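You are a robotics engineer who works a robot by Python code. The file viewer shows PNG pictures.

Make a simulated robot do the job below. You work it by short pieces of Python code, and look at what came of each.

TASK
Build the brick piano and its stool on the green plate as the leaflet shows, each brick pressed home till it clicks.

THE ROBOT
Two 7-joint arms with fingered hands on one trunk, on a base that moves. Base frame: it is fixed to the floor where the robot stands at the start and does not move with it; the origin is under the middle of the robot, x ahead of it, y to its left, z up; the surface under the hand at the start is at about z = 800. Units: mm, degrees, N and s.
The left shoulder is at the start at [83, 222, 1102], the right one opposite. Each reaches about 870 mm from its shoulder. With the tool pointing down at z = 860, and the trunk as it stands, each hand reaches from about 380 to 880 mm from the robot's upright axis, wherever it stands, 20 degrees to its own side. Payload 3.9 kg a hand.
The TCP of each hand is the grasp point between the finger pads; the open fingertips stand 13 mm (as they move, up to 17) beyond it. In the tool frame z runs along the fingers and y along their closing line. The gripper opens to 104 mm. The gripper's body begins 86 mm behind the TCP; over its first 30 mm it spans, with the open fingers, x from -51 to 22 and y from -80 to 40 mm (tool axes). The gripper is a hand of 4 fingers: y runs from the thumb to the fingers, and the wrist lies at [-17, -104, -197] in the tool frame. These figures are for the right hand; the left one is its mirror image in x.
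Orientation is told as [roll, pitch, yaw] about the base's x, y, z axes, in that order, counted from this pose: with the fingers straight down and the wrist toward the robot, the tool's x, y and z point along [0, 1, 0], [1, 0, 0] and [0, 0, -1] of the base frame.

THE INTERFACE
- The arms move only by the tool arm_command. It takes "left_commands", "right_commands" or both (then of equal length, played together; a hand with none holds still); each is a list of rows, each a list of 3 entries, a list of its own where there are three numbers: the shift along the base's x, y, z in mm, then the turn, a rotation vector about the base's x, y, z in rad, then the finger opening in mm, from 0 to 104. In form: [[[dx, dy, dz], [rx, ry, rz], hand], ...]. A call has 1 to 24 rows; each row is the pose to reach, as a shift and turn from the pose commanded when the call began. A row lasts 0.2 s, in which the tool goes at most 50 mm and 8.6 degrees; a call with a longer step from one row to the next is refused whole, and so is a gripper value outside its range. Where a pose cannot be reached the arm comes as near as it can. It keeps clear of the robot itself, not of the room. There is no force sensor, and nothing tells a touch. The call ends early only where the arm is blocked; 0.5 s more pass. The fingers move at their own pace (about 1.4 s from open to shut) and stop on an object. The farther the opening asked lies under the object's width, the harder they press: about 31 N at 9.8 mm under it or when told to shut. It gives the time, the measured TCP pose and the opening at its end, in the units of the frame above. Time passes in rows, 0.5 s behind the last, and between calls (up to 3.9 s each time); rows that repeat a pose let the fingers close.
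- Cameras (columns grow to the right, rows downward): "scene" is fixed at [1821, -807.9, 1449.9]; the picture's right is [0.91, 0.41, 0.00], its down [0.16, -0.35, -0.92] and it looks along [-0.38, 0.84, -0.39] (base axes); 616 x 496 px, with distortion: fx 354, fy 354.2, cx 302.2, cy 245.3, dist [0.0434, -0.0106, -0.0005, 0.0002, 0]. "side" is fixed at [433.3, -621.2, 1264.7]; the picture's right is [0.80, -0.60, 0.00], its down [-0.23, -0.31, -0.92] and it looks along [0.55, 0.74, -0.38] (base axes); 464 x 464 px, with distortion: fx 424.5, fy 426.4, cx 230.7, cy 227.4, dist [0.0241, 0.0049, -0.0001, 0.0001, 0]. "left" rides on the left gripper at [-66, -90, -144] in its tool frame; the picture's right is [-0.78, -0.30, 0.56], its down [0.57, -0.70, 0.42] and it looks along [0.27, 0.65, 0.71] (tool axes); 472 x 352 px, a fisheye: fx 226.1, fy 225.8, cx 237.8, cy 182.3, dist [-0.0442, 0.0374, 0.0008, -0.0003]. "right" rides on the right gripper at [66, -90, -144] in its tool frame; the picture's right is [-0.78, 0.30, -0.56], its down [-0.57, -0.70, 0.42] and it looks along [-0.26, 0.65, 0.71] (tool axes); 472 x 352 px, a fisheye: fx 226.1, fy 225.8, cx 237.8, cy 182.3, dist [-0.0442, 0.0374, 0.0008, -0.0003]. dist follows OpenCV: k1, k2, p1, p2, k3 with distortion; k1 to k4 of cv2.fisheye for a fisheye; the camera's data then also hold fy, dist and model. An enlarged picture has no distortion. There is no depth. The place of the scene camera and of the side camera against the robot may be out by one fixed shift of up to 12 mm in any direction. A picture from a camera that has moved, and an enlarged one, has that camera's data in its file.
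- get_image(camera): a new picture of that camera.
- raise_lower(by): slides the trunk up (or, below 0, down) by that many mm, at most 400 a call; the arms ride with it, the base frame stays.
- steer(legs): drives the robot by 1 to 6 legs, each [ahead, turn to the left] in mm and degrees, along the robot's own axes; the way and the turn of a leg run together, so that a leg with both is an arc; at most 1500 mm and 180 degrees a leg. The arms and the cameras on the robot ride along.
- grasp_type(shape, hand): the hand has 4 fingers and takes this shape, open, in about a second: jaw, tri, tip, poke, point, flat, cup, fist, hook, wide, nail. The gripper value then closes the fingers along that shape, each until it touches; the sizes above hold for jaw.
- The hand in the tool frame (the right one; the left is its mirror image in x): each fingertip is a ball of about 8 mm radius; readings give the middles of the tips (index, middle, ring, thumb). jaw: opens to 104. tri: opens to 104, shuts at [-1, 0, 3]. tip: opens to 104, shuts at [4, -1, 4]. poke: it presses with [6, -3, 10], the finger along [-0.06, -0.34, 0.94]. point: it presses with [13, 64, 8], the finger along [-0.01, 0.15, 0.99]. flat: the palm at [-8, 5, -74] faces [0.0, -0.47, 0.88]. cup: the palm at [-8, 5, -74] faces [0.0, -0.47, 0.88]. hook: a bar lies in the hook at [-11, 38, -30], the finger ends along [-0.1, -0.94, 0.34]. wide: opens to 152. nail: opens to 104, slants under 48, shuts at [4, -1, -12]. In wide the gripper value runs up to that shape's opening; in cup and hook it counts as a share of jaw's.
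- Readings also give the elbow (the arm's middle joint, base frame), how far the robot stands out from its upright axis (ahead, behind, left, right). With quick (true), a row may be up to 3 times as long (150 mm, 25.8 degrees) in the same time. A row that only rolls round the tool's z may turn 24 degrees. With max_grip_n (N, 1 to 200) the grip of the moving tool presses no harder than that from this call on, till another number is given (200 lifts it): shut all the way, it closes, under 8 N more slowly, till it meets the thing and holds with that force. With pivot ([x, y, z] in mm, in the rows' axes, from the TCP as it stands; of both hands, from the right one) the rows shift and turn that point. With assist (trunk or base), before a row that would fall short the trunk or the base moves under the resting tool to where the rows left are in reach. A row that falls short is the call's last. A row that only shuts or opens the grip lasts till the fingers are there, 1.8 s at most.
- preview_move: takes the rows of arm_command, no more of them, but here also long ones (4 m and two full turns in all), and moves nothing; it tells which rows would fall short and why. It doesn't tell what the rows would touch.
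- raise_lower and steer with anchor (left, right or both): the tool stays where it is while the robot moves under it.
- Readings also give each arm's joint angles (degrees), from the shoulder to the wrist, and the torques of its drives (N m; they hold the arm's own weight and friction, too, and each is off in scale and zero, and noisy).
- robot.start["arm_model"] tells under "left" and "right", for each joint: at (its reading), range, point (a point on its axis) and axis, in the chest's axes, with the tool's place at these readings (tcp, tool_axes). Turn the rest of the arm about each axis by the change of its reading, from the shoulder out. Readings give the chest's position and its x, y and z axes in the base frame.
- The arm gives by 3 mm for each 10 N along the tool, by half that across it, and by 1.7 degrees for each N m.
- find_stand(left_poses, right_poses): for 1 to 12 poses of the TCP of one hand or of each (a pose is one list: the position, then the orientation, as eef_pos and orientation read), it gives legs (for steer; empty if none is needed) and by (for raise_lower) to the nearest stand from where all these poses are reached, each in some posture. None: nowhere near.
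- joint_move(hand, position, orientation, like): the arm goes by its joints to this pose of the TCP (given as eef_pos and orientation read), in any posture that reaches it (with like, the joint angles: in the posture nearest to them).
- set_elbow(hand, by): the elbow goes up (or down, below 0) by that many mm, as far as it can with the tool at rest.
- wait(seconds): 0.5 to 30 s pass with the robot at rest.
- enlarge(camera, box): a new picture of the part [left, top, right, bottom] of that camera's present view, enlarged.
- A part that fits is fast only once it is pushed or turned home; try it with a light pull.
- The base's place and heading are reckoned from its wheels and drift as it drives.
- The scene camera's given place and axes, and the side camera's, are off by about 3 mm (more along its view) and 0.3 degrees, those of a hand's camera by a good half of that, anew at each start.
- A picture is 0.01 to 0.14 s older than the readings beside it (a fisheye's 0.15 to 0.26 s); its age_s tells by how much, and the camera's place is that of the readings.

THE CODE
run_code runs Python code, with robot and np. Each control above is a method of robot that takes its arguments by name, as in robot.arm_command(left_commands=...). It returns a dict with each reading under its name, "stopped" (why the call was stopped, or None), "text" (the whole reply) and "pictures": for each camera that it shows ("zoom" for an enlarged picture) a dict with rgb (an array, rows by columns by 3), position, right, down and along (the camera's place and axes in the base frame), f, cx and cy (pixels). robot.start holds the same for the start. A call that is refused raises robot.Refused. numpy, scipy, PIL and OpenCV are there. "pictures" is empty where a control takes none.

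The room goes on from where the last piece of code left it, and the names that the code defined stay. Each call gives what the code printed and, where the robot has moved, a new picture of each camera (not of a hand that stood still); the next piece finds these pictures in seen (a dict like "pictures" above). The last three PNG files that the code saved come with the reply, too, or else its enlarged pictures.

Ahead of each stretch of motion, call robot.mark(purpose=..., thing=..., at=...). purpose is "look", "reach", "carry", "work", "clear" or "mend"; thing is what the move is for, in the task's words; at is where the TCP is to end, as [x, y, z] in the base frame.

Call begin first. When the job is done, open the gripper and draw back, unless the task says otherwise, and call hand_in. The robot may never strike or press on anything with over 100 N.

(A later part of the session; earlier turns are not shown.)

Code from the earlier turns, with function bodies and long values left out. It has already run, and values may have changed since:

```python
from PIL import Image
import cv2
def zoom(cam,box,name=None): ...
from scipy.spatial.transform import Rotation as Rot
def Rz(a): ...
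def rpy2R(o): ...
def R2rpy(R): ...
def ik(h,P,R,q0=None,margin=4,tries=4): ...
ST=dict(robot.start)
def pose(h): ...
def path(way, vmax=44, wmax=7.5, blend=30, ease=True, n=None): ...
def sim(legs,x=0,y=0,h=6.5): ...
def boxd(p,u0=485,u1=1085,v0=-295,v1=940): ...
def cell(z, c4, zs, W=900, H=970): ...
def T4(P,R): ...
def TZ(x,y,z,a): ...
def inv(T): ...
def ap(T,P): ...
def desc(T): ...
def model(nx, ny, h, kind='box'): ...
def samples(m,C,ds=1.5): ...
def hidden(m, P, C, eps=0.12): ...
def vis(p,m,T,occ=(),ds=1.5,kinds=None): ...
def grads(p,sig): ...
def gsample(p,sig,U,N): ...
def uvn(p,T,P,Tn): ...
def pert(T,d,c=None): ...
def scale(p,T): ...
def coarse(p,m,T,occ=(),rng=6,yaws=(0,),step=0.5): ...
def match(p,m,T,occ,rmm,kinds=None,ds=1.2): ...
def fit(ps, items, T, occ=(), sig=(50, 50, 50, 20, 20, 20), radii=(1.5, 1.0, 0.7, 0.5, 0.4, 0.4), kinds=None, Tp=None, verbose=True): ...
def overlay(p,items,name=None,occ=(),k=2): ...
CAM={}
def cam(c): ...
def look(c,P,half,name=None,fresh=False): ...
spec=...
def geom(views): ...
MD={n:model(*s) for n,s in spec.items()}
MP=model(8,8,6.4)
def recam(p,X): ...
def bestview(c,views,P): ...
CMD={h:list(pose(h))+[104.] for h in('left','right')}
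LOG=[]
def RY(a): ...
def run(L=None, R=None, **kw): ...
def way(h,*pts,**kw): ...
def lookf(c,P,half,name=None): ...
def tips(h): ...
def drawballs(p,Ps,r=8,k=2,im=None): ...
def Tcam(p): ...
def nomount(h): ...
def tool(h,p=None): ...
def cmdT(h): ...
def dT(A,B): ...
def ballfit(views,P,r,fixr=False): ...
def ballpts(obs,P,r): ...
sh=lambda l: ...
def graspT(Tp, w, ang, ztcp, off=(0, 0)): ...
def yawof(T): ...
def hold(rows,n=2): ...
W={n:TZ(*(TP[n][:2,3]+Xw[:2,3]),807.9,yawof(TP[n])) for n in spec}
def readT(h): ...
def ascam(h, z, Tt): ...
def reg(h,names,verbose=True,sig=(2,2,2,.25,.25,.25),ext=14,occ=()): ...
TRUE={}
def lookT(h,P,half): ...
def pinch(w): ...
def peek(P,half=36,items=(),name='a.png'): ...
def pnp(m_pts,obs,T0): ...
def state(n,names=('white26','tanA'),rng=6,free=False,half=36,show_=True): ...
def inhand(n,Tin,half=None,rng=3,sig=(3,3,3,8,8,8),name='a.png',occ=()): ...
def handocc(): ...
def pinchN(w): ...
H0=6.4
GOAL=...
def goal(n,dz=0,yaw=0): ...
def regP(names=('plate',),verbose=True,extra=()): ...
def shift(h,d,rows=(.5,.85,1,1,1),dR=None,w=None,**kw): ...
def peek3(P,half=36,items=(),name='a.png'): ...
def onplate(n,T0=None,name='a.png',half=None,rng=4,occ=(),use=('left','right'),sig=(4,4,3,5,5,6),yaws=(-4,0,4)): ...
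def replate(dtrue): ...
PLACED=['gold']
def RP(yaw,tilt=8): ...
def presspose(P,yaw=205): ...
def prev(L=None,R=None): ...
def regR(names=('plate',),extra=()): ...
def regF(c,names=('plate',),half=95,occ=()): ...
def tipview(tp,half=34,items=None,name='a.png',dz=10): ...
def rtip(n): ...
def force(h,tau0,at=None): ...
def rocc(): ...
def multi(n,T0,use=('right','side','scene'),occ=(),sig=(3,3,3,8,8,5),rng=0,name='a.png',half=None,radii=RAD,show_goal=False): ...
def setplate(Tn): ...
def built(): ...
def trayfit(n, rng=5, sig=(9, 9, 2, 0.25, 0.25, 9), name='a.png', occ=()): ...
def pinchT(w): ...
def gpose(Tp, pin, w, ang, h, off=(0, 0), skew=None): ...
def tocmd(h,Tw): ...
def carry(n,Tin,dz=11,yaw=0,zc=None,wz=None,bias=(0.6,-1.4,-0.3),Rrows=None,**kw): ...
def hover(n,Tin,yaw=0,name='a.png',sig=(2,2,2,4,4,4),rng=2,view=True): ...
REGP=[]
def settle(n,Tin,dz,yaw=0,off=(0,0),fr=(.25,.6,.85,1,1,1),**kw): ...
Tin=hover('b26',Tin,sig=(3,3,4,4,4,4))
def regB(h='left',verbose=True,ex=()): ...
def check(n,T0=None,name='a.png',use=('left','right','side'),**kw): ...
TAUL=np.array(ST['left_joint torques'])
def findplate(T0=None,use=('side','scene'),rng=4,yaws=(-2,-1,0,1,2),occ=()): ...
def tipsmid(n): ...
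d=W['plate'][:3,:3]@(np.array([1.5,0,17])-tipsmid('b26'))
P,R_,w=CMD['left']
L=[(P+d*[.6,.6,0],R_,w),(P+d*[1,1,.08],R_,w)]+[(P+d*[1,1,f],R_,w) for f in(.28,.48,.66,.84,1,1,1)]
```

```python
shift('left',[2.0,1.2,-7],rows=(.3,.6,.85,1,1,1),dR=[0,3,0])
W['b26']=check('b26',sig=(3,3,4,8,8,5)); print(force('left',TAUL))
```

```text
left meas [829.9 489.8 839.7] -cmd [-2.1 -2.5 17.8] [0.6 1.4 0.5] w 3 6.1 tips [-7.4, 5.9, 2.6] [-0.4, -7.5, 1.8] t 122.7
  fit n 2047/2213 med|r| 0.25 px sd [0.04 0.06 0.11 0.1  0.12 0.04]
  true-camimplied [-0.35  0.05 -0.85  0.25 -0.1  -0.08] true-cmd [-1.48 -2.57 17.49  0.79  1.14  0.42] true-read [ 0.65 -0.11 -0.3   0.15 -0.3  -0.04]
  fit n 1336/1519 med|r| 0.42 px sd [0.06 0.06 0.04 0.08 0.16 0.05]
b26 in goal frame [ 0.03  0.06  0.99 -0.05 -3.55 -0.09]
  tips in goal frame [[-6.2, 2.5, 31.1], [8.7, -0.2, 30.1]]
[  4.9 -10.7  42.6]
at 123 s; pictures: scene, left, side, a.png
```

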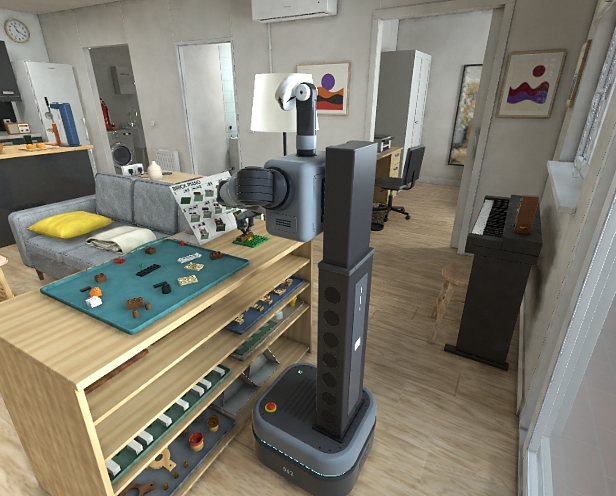

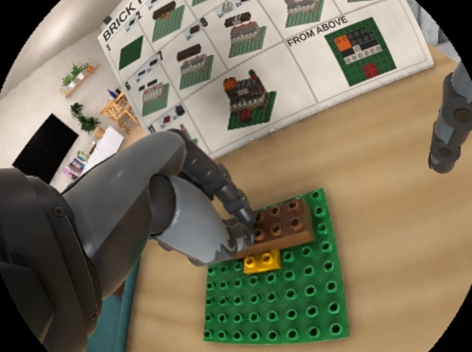

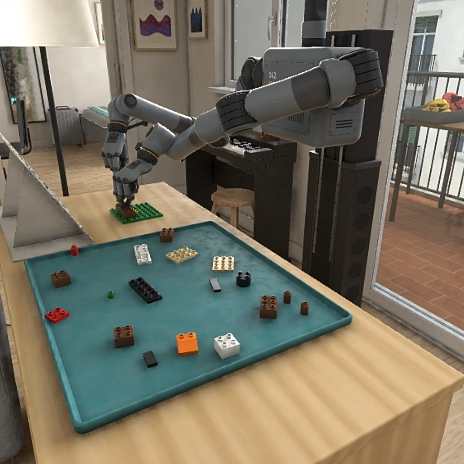

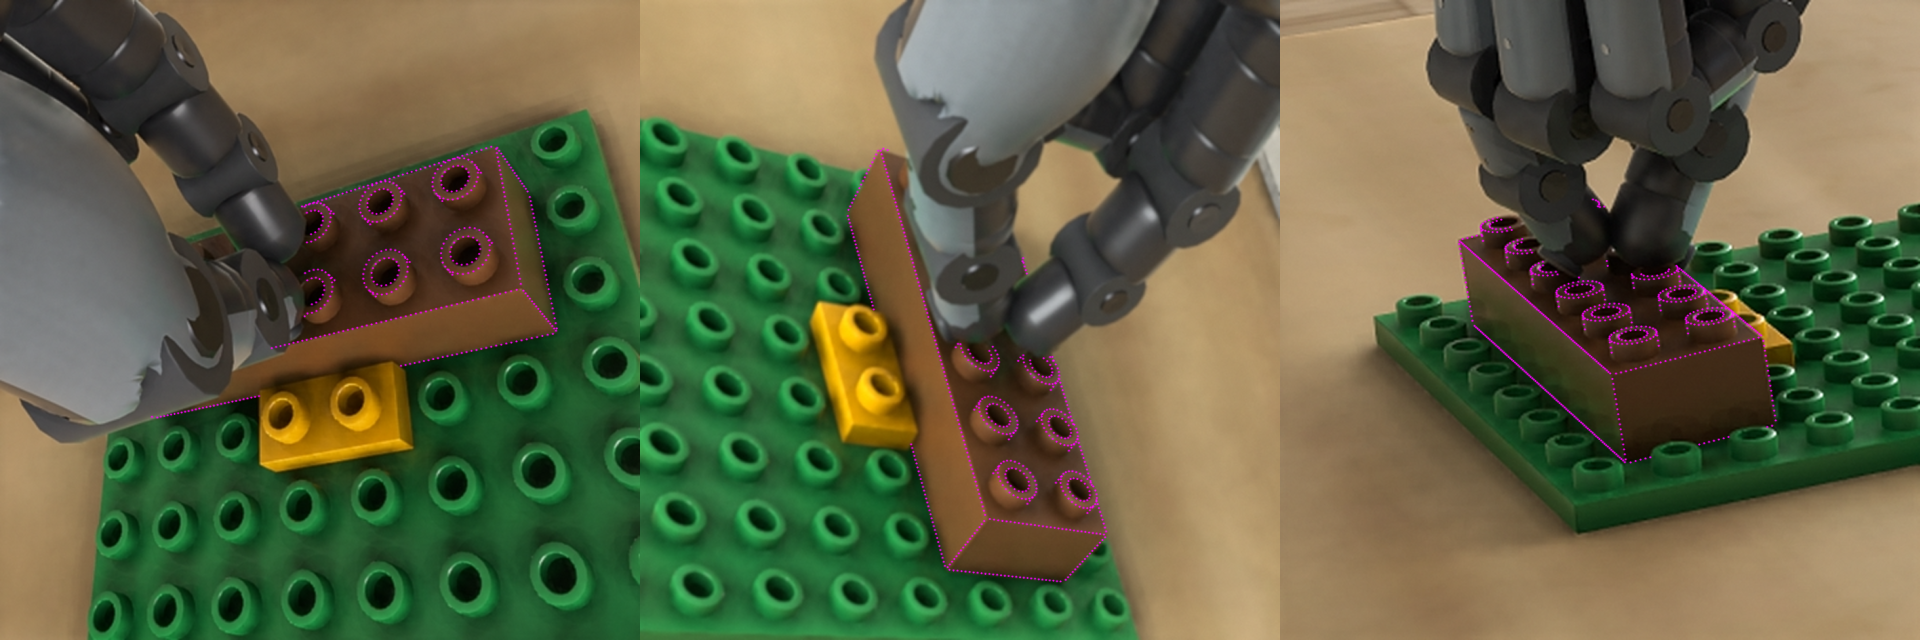

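```python
shift('left',[1.5,0,-4.5],rows=(.4,.8,1,1,1),dR=[0,1.5,0])
W['b26']=check('b26',sig=(3,3,4,8,8,5)); print(force('left',TAUL))
```

```text
left meas [829.9 489.8 839.6] -cmd [-3.6 -2.5 22.2] [ 0.7 -0.1  0.5] w 3 6.1 tips [-7.4, 5.9, 2.6] [-0.4, -7.5, 1.8] t 123.2
  fit n 2061/2225 med|r| 0.26 px sd [0.04 0.06 0.11 0.1  0.12 0.04]
  true-camimplied [-0.25  0.04 -0.79  0.26 -0.07 -0.09] true-cmd [-2.92 -2.58 21.96  0.8  -0.32  0.4 ] true-read [ 0.7  -0.12 -0.22  0.15 -0.26 -0.05]
  fit n 1349/1519 med|r| 0.41 px sd [0.06 0.06 0.04 0.07 0.15 0.05]
b26 in goal frame [ 0.03  0.05  0.92 -0.03 -3.44 -0.07]
  tips in goal frame [[-6.1, 2.5, 31.0], [8.7, -0.2, 30.1]]
[-2.1 -1.5 34.7]
at 123 s; pictures: scene, side, a.png
```

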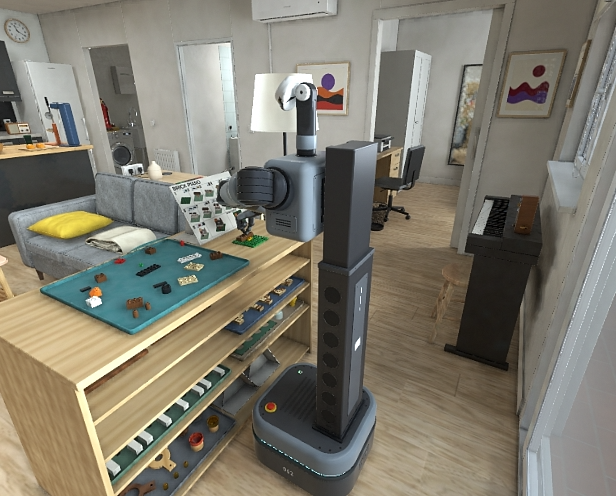

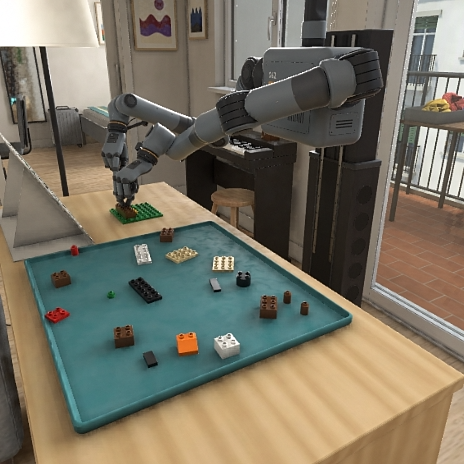

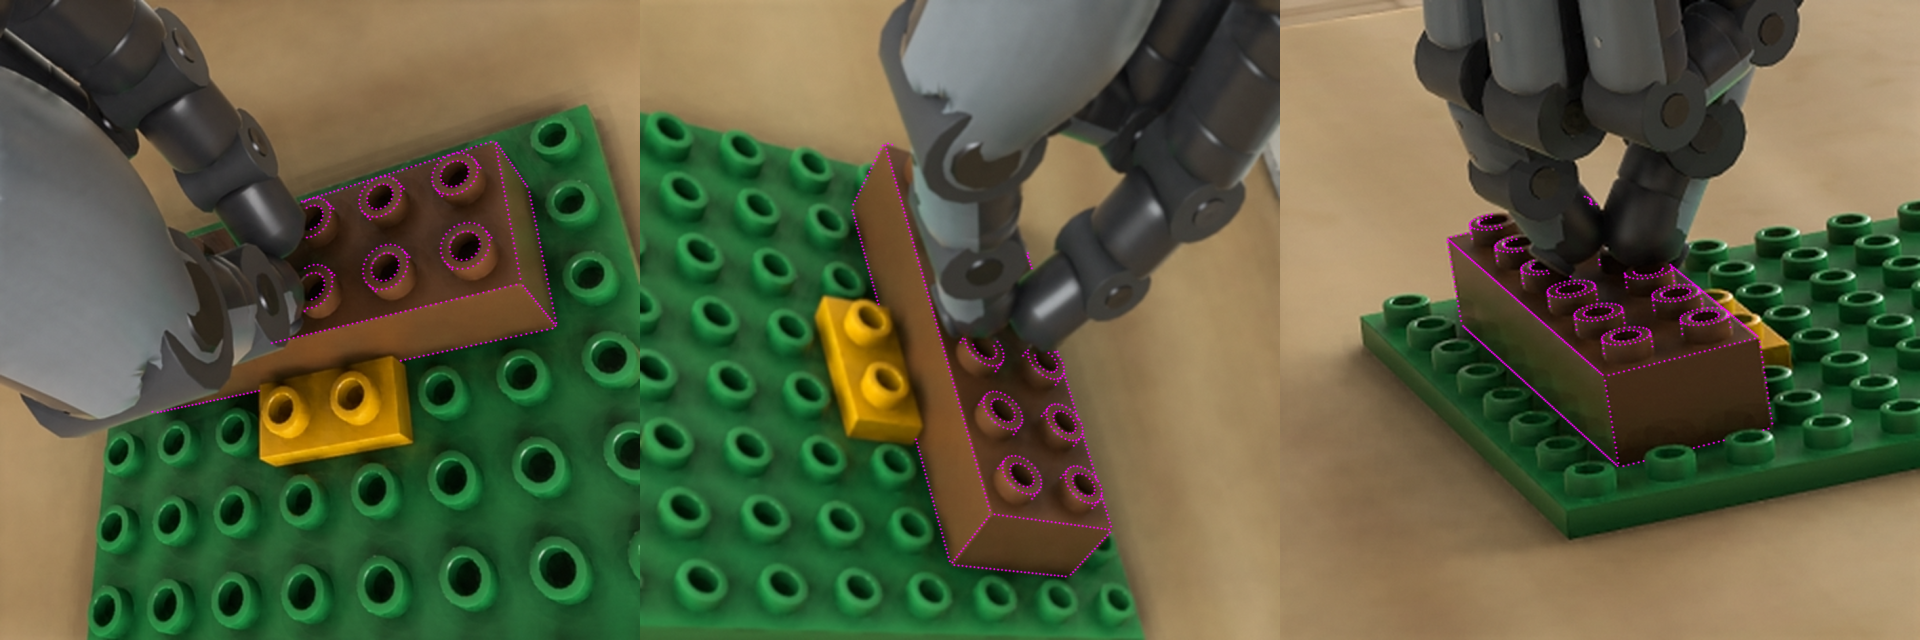

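```python
print(ST['text']); print(LOG[-2][6]['text'][:300])
print(robot.preview_move(left_commands=[[[0,0,0],[0,0,0],3]])['text'])
```

```text
time: 123.2
left_eef_pos: [829.9, 489.8, 839.6]
left_orientation: [-2.3, -6.6, -162.9]
left_width: 6.1
left_shape: tip
left_fingertips: [[-7.4, 5.9, 2.6], [10.6, -2.4, -57.4], [30.3, -4.9, -63.9], [-0.4, -7.5, 1.8]]
left_joint angles: [81.5, -12.9, -98.2, 57.3, 44.7, -82.5, 120.9]
left_joint torques: [-0.98, -2.3, 0.07, 3.68, 4.18, 2.13, -0.54]
left_elbow: [1019.4, 178.7, 1124.4]
left hand out of reach, approached as far as the arm can: row 2 (row 2: the arm would meet the robot's body; short by 3.0 mm and 1.0 degrees)
right_eef_pos: [886.8, 689.4, 877.6]
right_orientation: [-0.2, 7.7, -134.9]
right_width: 95.8
right_shape: point
right_fingertips: [[12.3, 62.7, -0.7], [-11.2, -6.7, -56.2], [-30.2, -9.7, -61.9], [18.3, 29.7, -25.5]]
right_joint angles: [4.8, 41.9, 14.9, 101.9, 64.8, -93.3, -44.6]
right_joint torques: [7.87, 12.8, 8.91, 7.45, -0.16, 0.33, -0.03]
right_elbow: [1247.8, 653.9, 988.0]
left joints allow a turn about the tool's z of: [90.0, 0.0]
trunk travel left (down, up): [-650.0, 290.0]
robot x, y, heading: [1345.4, 226.7, 176.8]
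stands out: [568.0, 242.0, 306.0, 549.0]
chest position: [1352.8, 223.9, 1197.2]
chest axes: [[-0.9985, 0.0539, 0.0037], [-0.0539, -0.9985, -0.0021], [0.0036, -0.0023, 1.0]]
time: 122.7
left_eef_pos: [829.9, 489.8, 839.7]
left_orientation: [-2.3, -6.6, -162.9]
left_width: 6.1
left_shape: tip
left_fingertips: [[-7.4, 5.9, 2.6], [10.6, -2.4, -57.4], [30.3, -4.9, -63.9], [-0.4, -7.5, 1.8]]
left_joint angles: [81.5, -12.9, -98.2, 57.3, 44.7, -82.5, 120.9]
left_joint torques
every row is in reach
left fingertips at the last pose, as now bent (base frame): [[825.0, 497.0, 820.0], [843.0, 482.0, 877.0], [852.0, 464.0, 884.0], [840.0, 494.0, 818.0]]
at 123 s; pictures: scene, side
```

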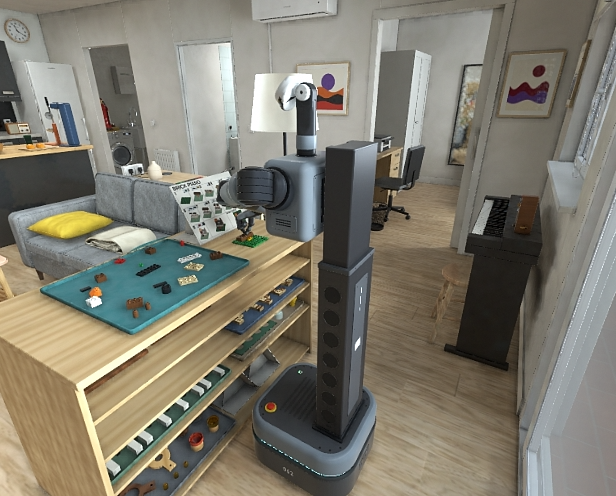

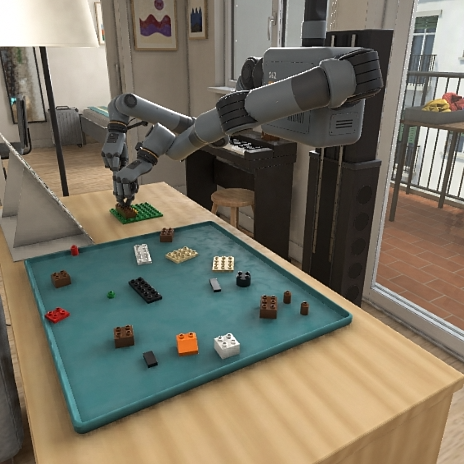

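```python
import re
def cmdfromprev(h):
    t=robot.preview_move(**{h+'_commands':[[[0,0,0],[0,0,0],CMD[h][2]]]})['text']
    B=np.array(eval(t.split('(base frame):')[1].split('\n')[0])); A=np.array(ST[h+'_fingertips'])
    R_,_=Rot.align_vectors(B-B.mean(0),A-A.mean(0)); R_=R_.as_matrix(); return B.mean(0)-R_@A.mean(0),R_
Pp,Rp=cmdfromprev('left'); print(Pp,R2rpy(Rp),'mine',CMD['left'][0],R2rpy(CMD['left'][1]),'before',LOG[-2][1],R2rpy(LOG[-2][2]))
for d,r in [([0,0,-4],[0,0,0]),([0,0,-4],[0,0,-.04]),([0,0,-4],[0,0,-.1]),([5,0,-4],[0,0,-.1])]:
    print(d,r,robot.preview_move(left_commands=[[d,r,3]])['text'].split('\n')[0])
```

```text
[832.93691801 491.51142223 821.02872748] [  -1.35848013   -4.93917645 -163.53508841] mine [833.52547481 492.26018817 817.41492684] [  -1.6859572    -6.84656201 -163.42408613] before [832.02547481 492.26018817 821.91492684] [  -1.25616023   -5.40872012 -163.4699681 ]
[0, 0, -4] [0, 0, 0] left hand would fall short: row 1 (row 1: the arm would meet the robot's body; short by 4.0 mm and 0.0 degrees; the last pose is in reach with the trunk moved by -50.0 mm; with assist the robot looks for a place from which the rows are in reach)
[0, 0, -4] [0, 0, -0.04] every row is in reach
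[0, 0, -4] [0, 0, -0.1] every row is in reach
[5, 0, -4] [0, 0, -0.1] every row is in reach
at 123 s; pictures: scene, side
```

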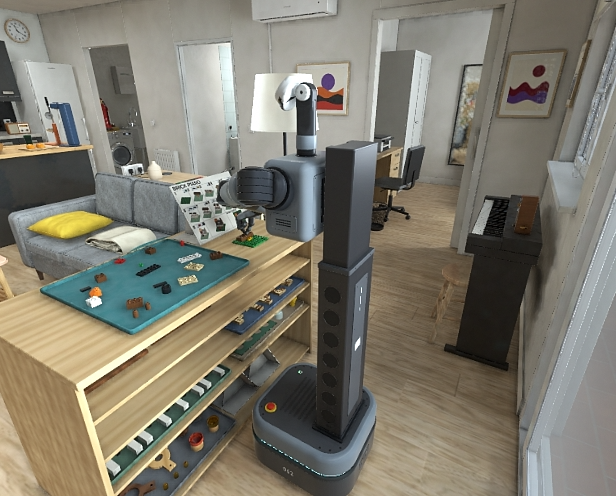

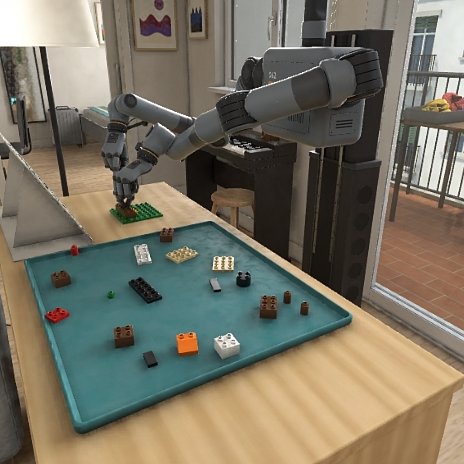

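```python
_run=run
def run(L=None,R=None,**kw):
    out=_run(L,R,**kw)
    for l in out['text'].split('\n'):
        if 'out of reach' in l or 'short' in l or 'blocked' in l: print('!!!',l)
    return out
CMD['left'][0]=np.array([832.3,492.2,821.3]); CMD['left'][1]=LOG[-2][2]
P,R_,w=CMD['left']
L=[(P+np.array([1.5,0,-5])*f,Rot.from_rotvec(np.radians([0,1.5*f,-4*min(1,f*1.6)])).as_matrix()@R_,w) for f in(.35,.7,1,1,1)]
assert prev(L); run(L)
W['b26']=check('b26',sig=(3,3,4,8,8,5)); print(force('left',TAUL))
```

```text
every row is in reach
left meas [831.3 491.8 839.5] -cmd [-2.5 -0.4 23.2] [0.7 1.8 0.5] w 3 6.3 tips [-7.4, 5.9, 2.6] [-0.4, -7.5, 1.8] t 124.3
  fit n 2220/2329 med|r| 0.30 px sd [0.04 0.06 0.1  0.1  0.11 0.04]
  true-camimplied [ 0.06 -0.93 -2.02  0.22 -0.29 -0.  ] true-cmd [-2.08 -2.32 22.21  0.91  1.43  0.49] true-read [ 0.42 -1.92 -0.99  0.25 -0.41 -0.  ]
  fit n 1343/1527 med|r| 0.45 px sd [0.06 0.06 0.04 0.07 0.16 0.06]
b26 in goal frame [-0.1   0.02  0.11 -0.03 -0.44 -0.08]
  tips in goal frame [[-4.7, 3.2, 30.4], [9.9, -0.4, 29.0]]
[  8.1 -15.4  52.8]
at 124 s; pictures: scene, left, side, a.png
```

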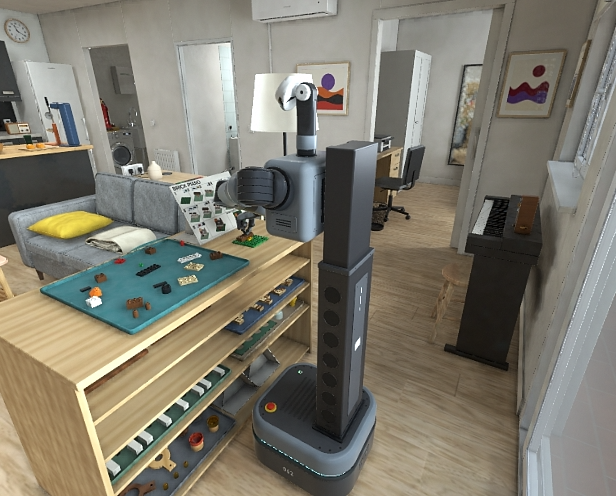

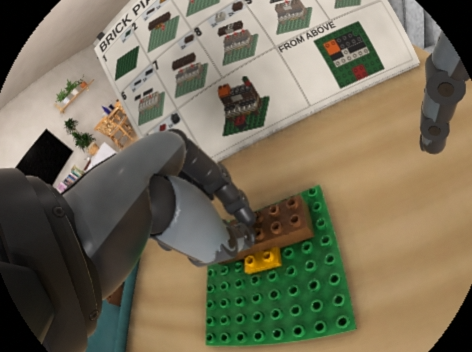

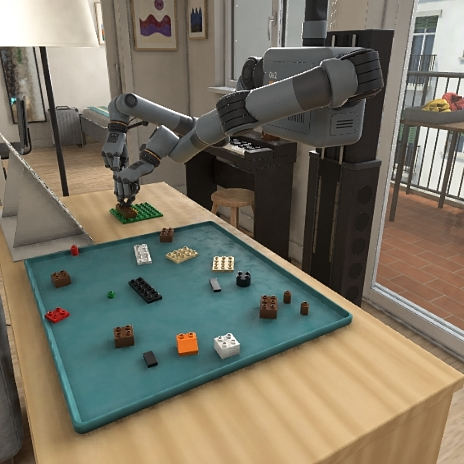

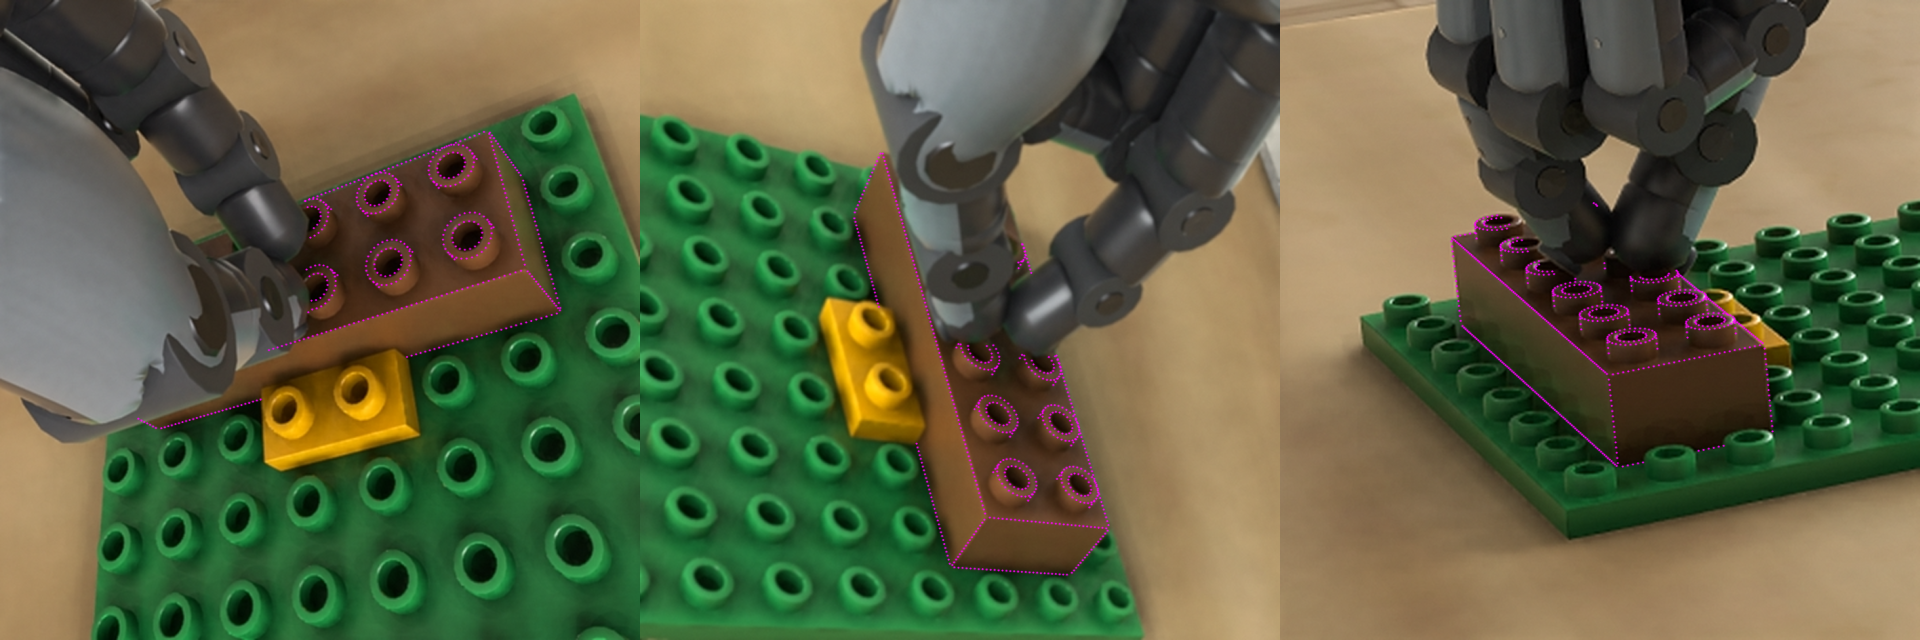

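```python
robot.mark(purpose='clear',thing='brown 2x6 brick',at=[832,485,880])
P,R_,w=CMD['left']; W['b26']=goal('b26'); PLACED.append('b26')
Rn=RY(185)
L=[(P+[-1,0,12],R_,3),(P+[-2,-1,24],R_,3),(P+[-2,-1,38],R_,3)]+path([(P+[-2,-1,38],R_,3),(np.array([835,440,885.]),Rn,24)],ease=False,n=3)
assert prev(L); run(hold(L,1))
W['b26']=check('b26',sig=(3,3,4,8,8,5),use=('right','side','scene')); W['b26']=goal('b26')
T=multi('gold',goal('gold'),use=('right',),sig=(.1,.1,2,2,2,.1),name=None,occ=[(MD['b26'],W['b26'])])
picks=dict(leg1=160,leg2=170,tanA=112,tanB=155,white26=177,tile12=188,tile13=177,b23a=161,b23b=155,b22a=197,b22b=178,white22=187,black26=195,orange=174,red11=170,green=170,blackround=155,red22=125)
C=np.array([1346,227.]); 
for hd in(176.8,166,161,156):
  for cz in(1197,1150):
    s=[]
    for n,yw in list(picks.items())+[('red22',215),('plate',200),('plate',215),('plate',103)]:
        Pq=Rz(-hd)@np.r_[W[n][:2,3]-C,812-cz]; e,q=ik('left',Pq,rpy2R([0,0,yw-hd]),tries=3,margin=5)
        if e>1: s.append((n,yw,round(e)))
    print(hd,cz,s,'plate',(Rz(-hd)@np.r_[W['plate'][:2,3]-C,0]).round())
```

```text
every row is in reach
left meas [835.5 439.8 885.6] -cmd [ 0.5 -0.2  0.6] [ 0.2  0.1 -0. ] w 24.0 23.1 tips [-7.7, 18.3, 4.4] [0.3, -19.7, 3.2] t 126.2
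  fit n 2136/2385 med|r| 0.61 px sd [0.06 0.05 0.03 0.05 0.14 0.06]
b26 in goal frame [-0.56 -0.07  0.07  0.03 -0.39 -0.08]
  tips in goal frame [[-11.0, -48.2, 74.0], [27.6, -52.6, 75.1]]
  fit n 196/203 med|r| 0.70 px sd [0.07 0.09 0.12 0.3  0.52 0.1 ]
gold in goal frame [-0.07  0.04  0.21 -0.25  0.08  0.01]
176.8 1197 [('red22', 125, 44), ('red22', 215, 10), ('plate', 215, 11)] plate [ 499. -238.    0.]
176.8 1150 [('red22', 125, 34), ('plate', 215, 1)] plate [ 499. -238.    0.]
166 1197 [('red22', 125, 20)] plate [ 535. -140.    0.]
166 1150 [('red22', 125, 11)] plate [ 535. -140.    0.]
161 1197 [('red22', 125, 10)] plate [545. -93.   0.]
161 1150 [('red22', 125, 1)] plate [545. -93.   0.]
156 1197 [('red22', 125, 2)] plate [551. -45.   0.]
156 1150 [] plate [551. -45.   0.]
at 126 s; pictures: scene, right, left, side, a.png
```

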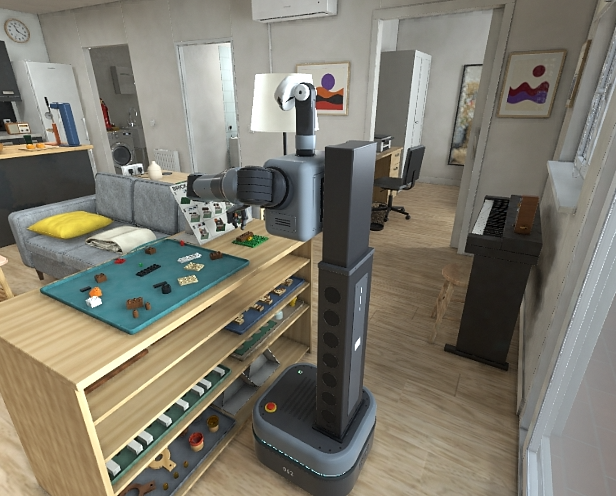

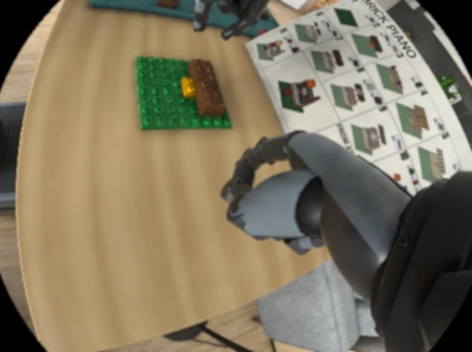

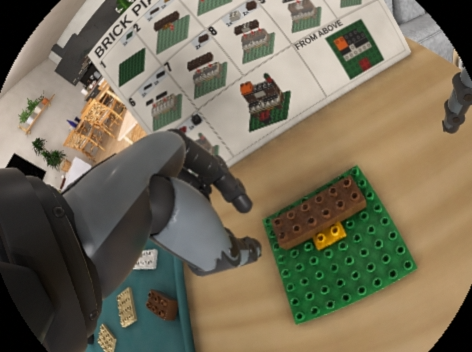

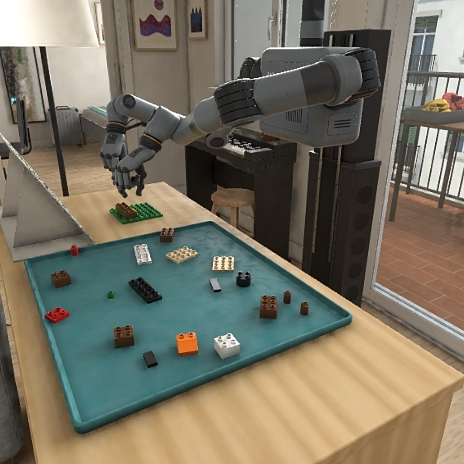

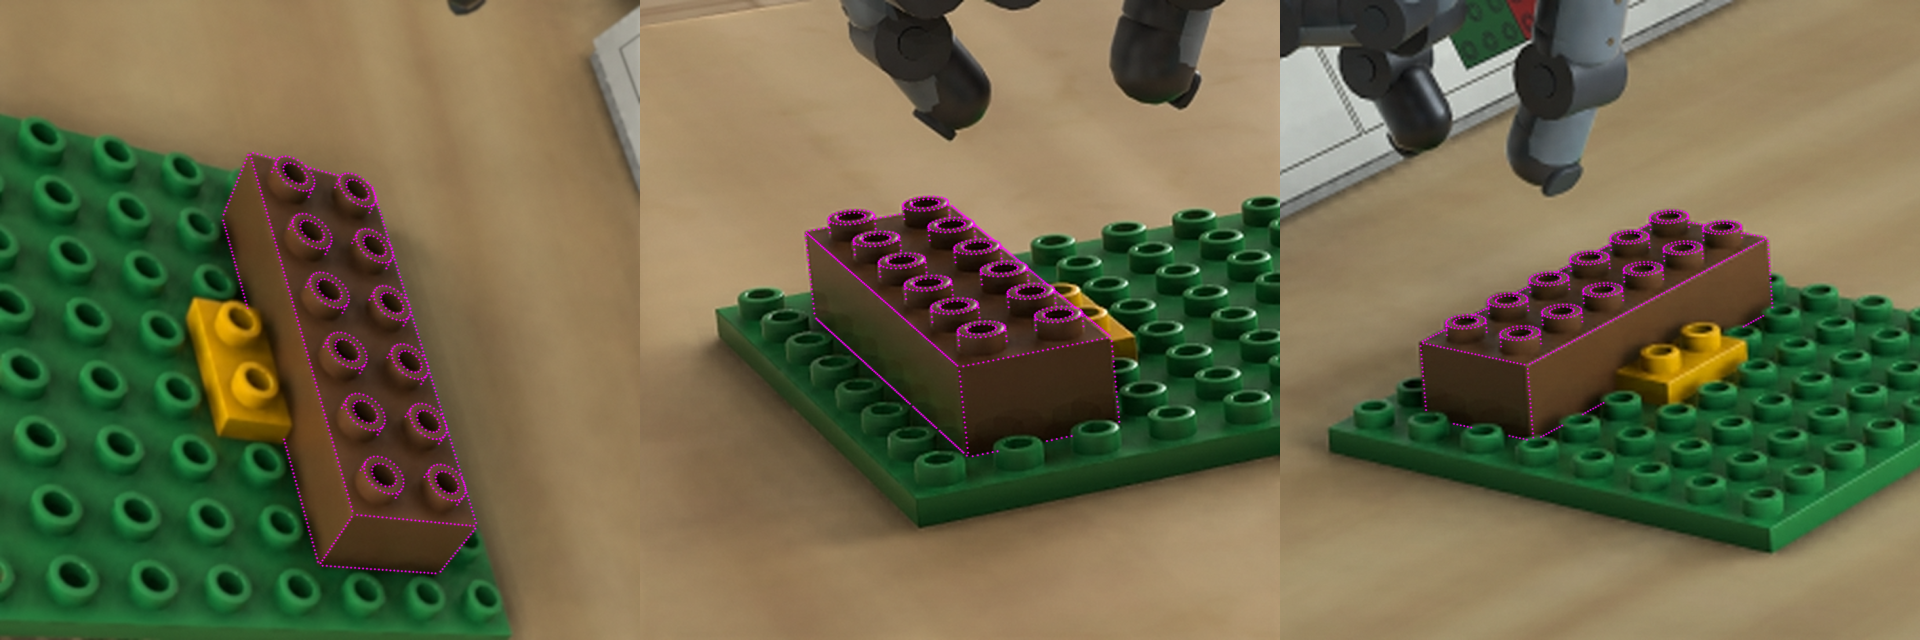

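```python
import inspect
print(spec); print(GOAL,H0)
for n in W: print(n,desc(W[n]))
```

```text
{'b26': (2, 6, 19.2, 'box'), 'gold': (1, 2, 6.4, 'box'), 'leg1': (1, 1, 19.2, 'round'), 'leg2': (1, 1, 19.2, 'round'), 'tanA': (4, 3, 6.4, 'box'), 'tanB': (4, 3, 6.4, 'box'), 'white26': (2, 6, 6.4, 'box'), 'tile12': (1, 2, 6.4, 'tile'), 'tile13': (1, 3, 6.4, 'tile'), 'b23a': (2, 3, 19.2, 'box'), 'b23b': (2, 3, 19.2, 'box'), 'b22a': (2, 2, 19.2, 'box'), 'b22b': (2, 2, 19.2, 'box'), 'white22': (2, 2, 19.2, 'box'), 'black26': (2, 6, 6.4, 'box'), 'orange': (2, 2, 19.2, 'slope'), 'red11': (1, 1, 19.2, 'round'), 'green': (1, 1, 6.4, 'round'), 'blackround': (2, 2, 19.2, 'round'), 'red22': (2, 2, 6.4, 'box'), 'plate': (8, 8, 6.4, 'box')}
{'b26': (-32, 0, 0), 'gold': (-8, 0, 0), 'leg1': (8, -40, 0), 'leg2': (8, 40, 0), 'tanA': (-16, 24, 19.2), 'tanB': (-16, -24, 19.2), 'white26': (0, 0, 25.6), 'tile12': (-8, -32, 32), 'tile13': (-8, 24, 32), 'b23a': (-32, 24, 25.6), 'b23b': (-32, -24, 25.6), 'b22a': (-32, 32, 44.8), 'b22b': (-32, -32, 44.8), 'white22': (-32, 0, 44.8), 'black26': (-32, 0, 64), 'orange': (-32, -32, 70.4), 'red11': (-40, 40, 70.4), 'green': (-40, 40, 89.6), 'blackround': (48, 0, 0), 'red22': (48, 0, 19.2)} 6.4
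b26 [828.67 492.52 806.71   0.01  -0.01  -0.44]
gold [852.67 492.34 806.71   0.01  -0.01  -0.44]
leg1 [ 926.22 -165.17  807.9     0.      0.    -86.3 ]
leg2 [ 928.49 -213.59  807.9     0.      0.    -86.3 ]
tanA [840.89 133.52 807.9    0.     0.    11.73]
tanB [900.8   36.93 807.9    0.     0.    56.57]
white26 [761.87 189.36 807.9    0.     0.   -15.56]
tile12 [ 627.26 -181.73  807.9     0.      0.     -6.38]
tile13 [835.59 -35.5  807.9    0.     0.   -17.87]
b23a [855.22 249.61 807.9    0.     0.   -32.11]
b23b [ 874.08 -172.7   807.9     0.      0.    -38.81]
b22a [563.55 155.04 807.9    0.     0.     4.44]
b22b [ 609.08 -111.04  807.9     0.      0.    -15.52]
white22 [ 744.43 -227.73  807.9     0.      0.     -6.09]
black26 [701.76  26.71 807.9    0.     0.     3.17]
orange [ 690.99 -188.24  807.9     0.      0.   -108.76]
red11 [623.98 283.33 807.9    0.     0.   -86.3 ]
green [636.32  44.49 807.9    0.     0.   -86.3 ]
blackround [893.38 -57.98 807.9    0.     0.   -38.2 ]
red22 [528.13  29.04 807.9    0.     0.    21.92]
plate [860.67 492.28 800.31   0.01  -0.01  -0.44]
at 126 s; pictures: none, as the robot has not moved
```

```python
for c in ['scene','side','left','right']: cam(c)
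ims=[cv2.resize(CAM[c]['rgb'],(900,int(900*CAM[c]['rgb'].shape[0]/CAM[c]['rgb'].shape[1])),interpolation=cv2.INTER_CUBIC) for c in ['scene','side','left','right']]
H1=max(ims[0].shape[0],ims[1].shape[0]); pad=lambda im,H:np.vstack([im,np.zeros((H-im.shape[0],im.shape[1],3),np.uint8)])
Image.fromarray(np.vstack([np.hstack([pad(ims[0],H1),pad(ims[1],H1)]),np.hstack(ims[2:])])).save('a.png')
import os; print(os.listdir('.'))
```

```text
['now.json', '.link', 'leaf.png', '.new', 'v_left.png', 'a.png', '.mark', 'c.png', 'v_scene.png', '.shown', 'd.png', 'e.png', 'v_right.png', 'printed.txt', 'pics', 'b.png']
at 126 s; pictures: a.png
```

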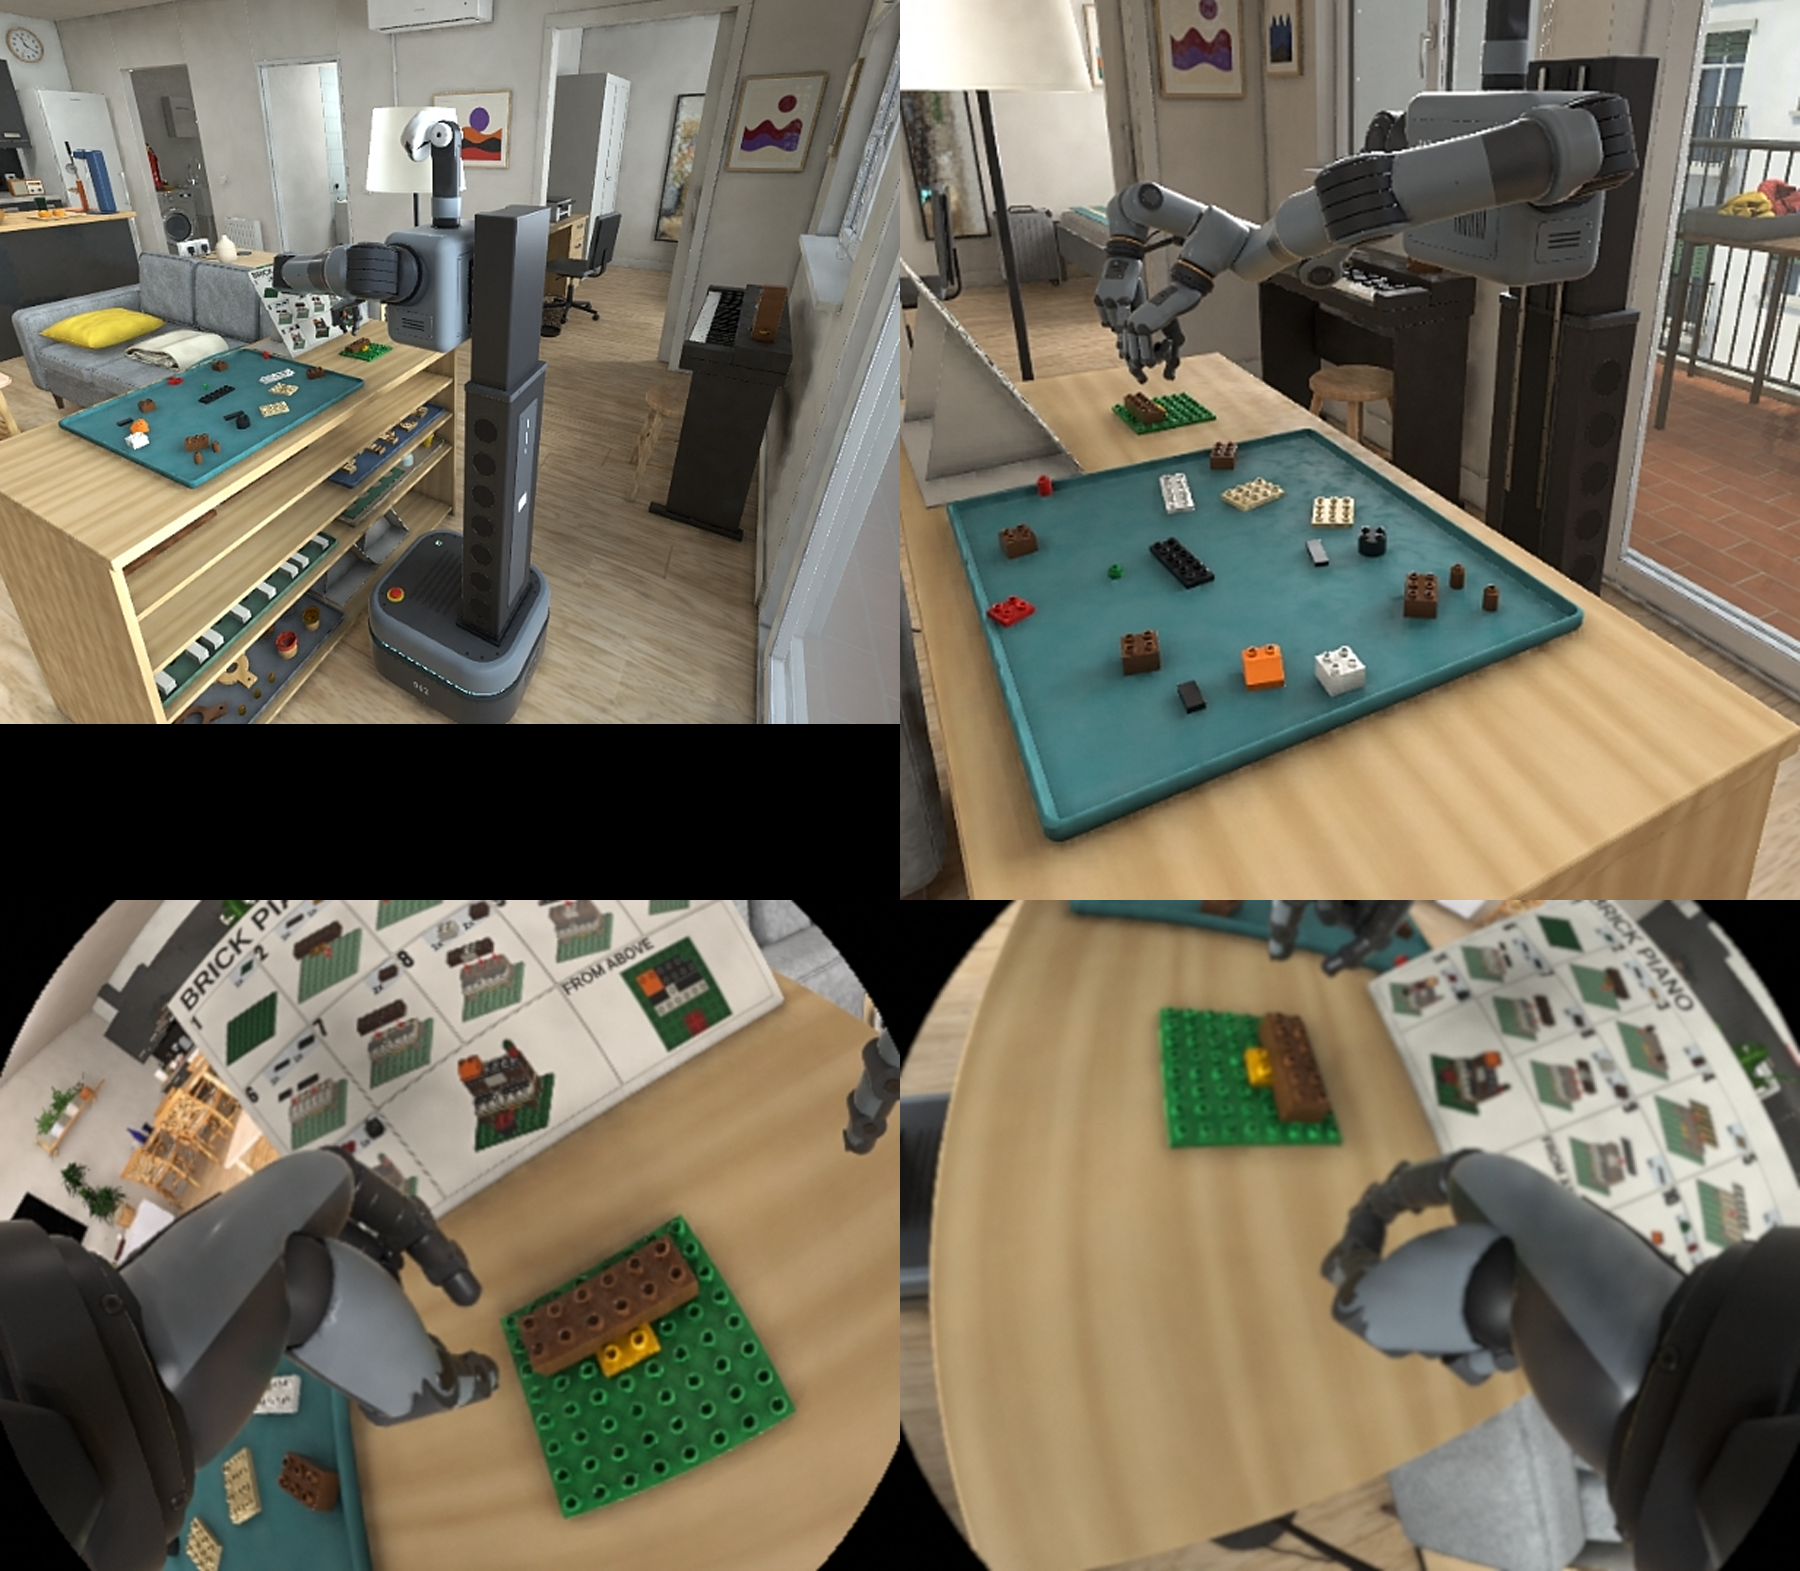

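View leaf.png

```text
The path leaf.png is not an absolute path, it should start with `/`. Maybe you meant /leaf.png?
```

```python
Image.open('leaf.png').save('a.png'); print(Image.open('leaf.png').size, os.getcwd())
```

```text
(616, 500) /workdir/runs/start0
at 126 s; pictures: a.png
```

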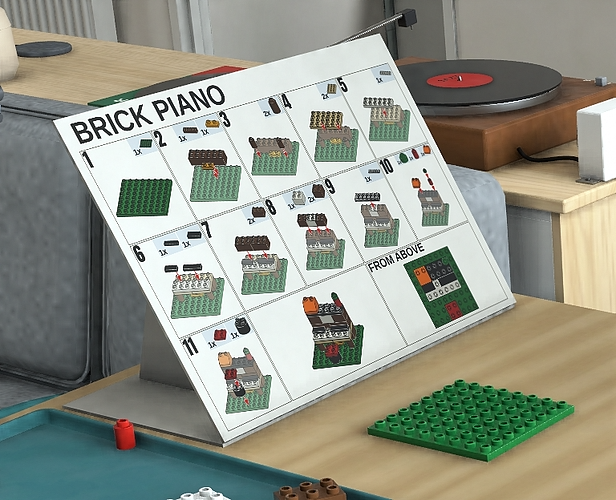

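```python
a=zoom('right',[330,20,440,130]); b=zoom('right',[360,90,470,200]); c=zoom('left',[215,50,315,150]); d=zoom('left',[310,5,400,95])
f=lambda p:cv2.resize(p['rgb'],(900,900),interpolation=cv2.INTER_CUBIC)
Image.fromarray(np.vstack([np.hstack([np.rot90(f(a)),np.rot90(f(b))]),np.hstack([f(c),f(d)])])).save('a.png')
```

```text
at 126 s; pictures: a.png
```

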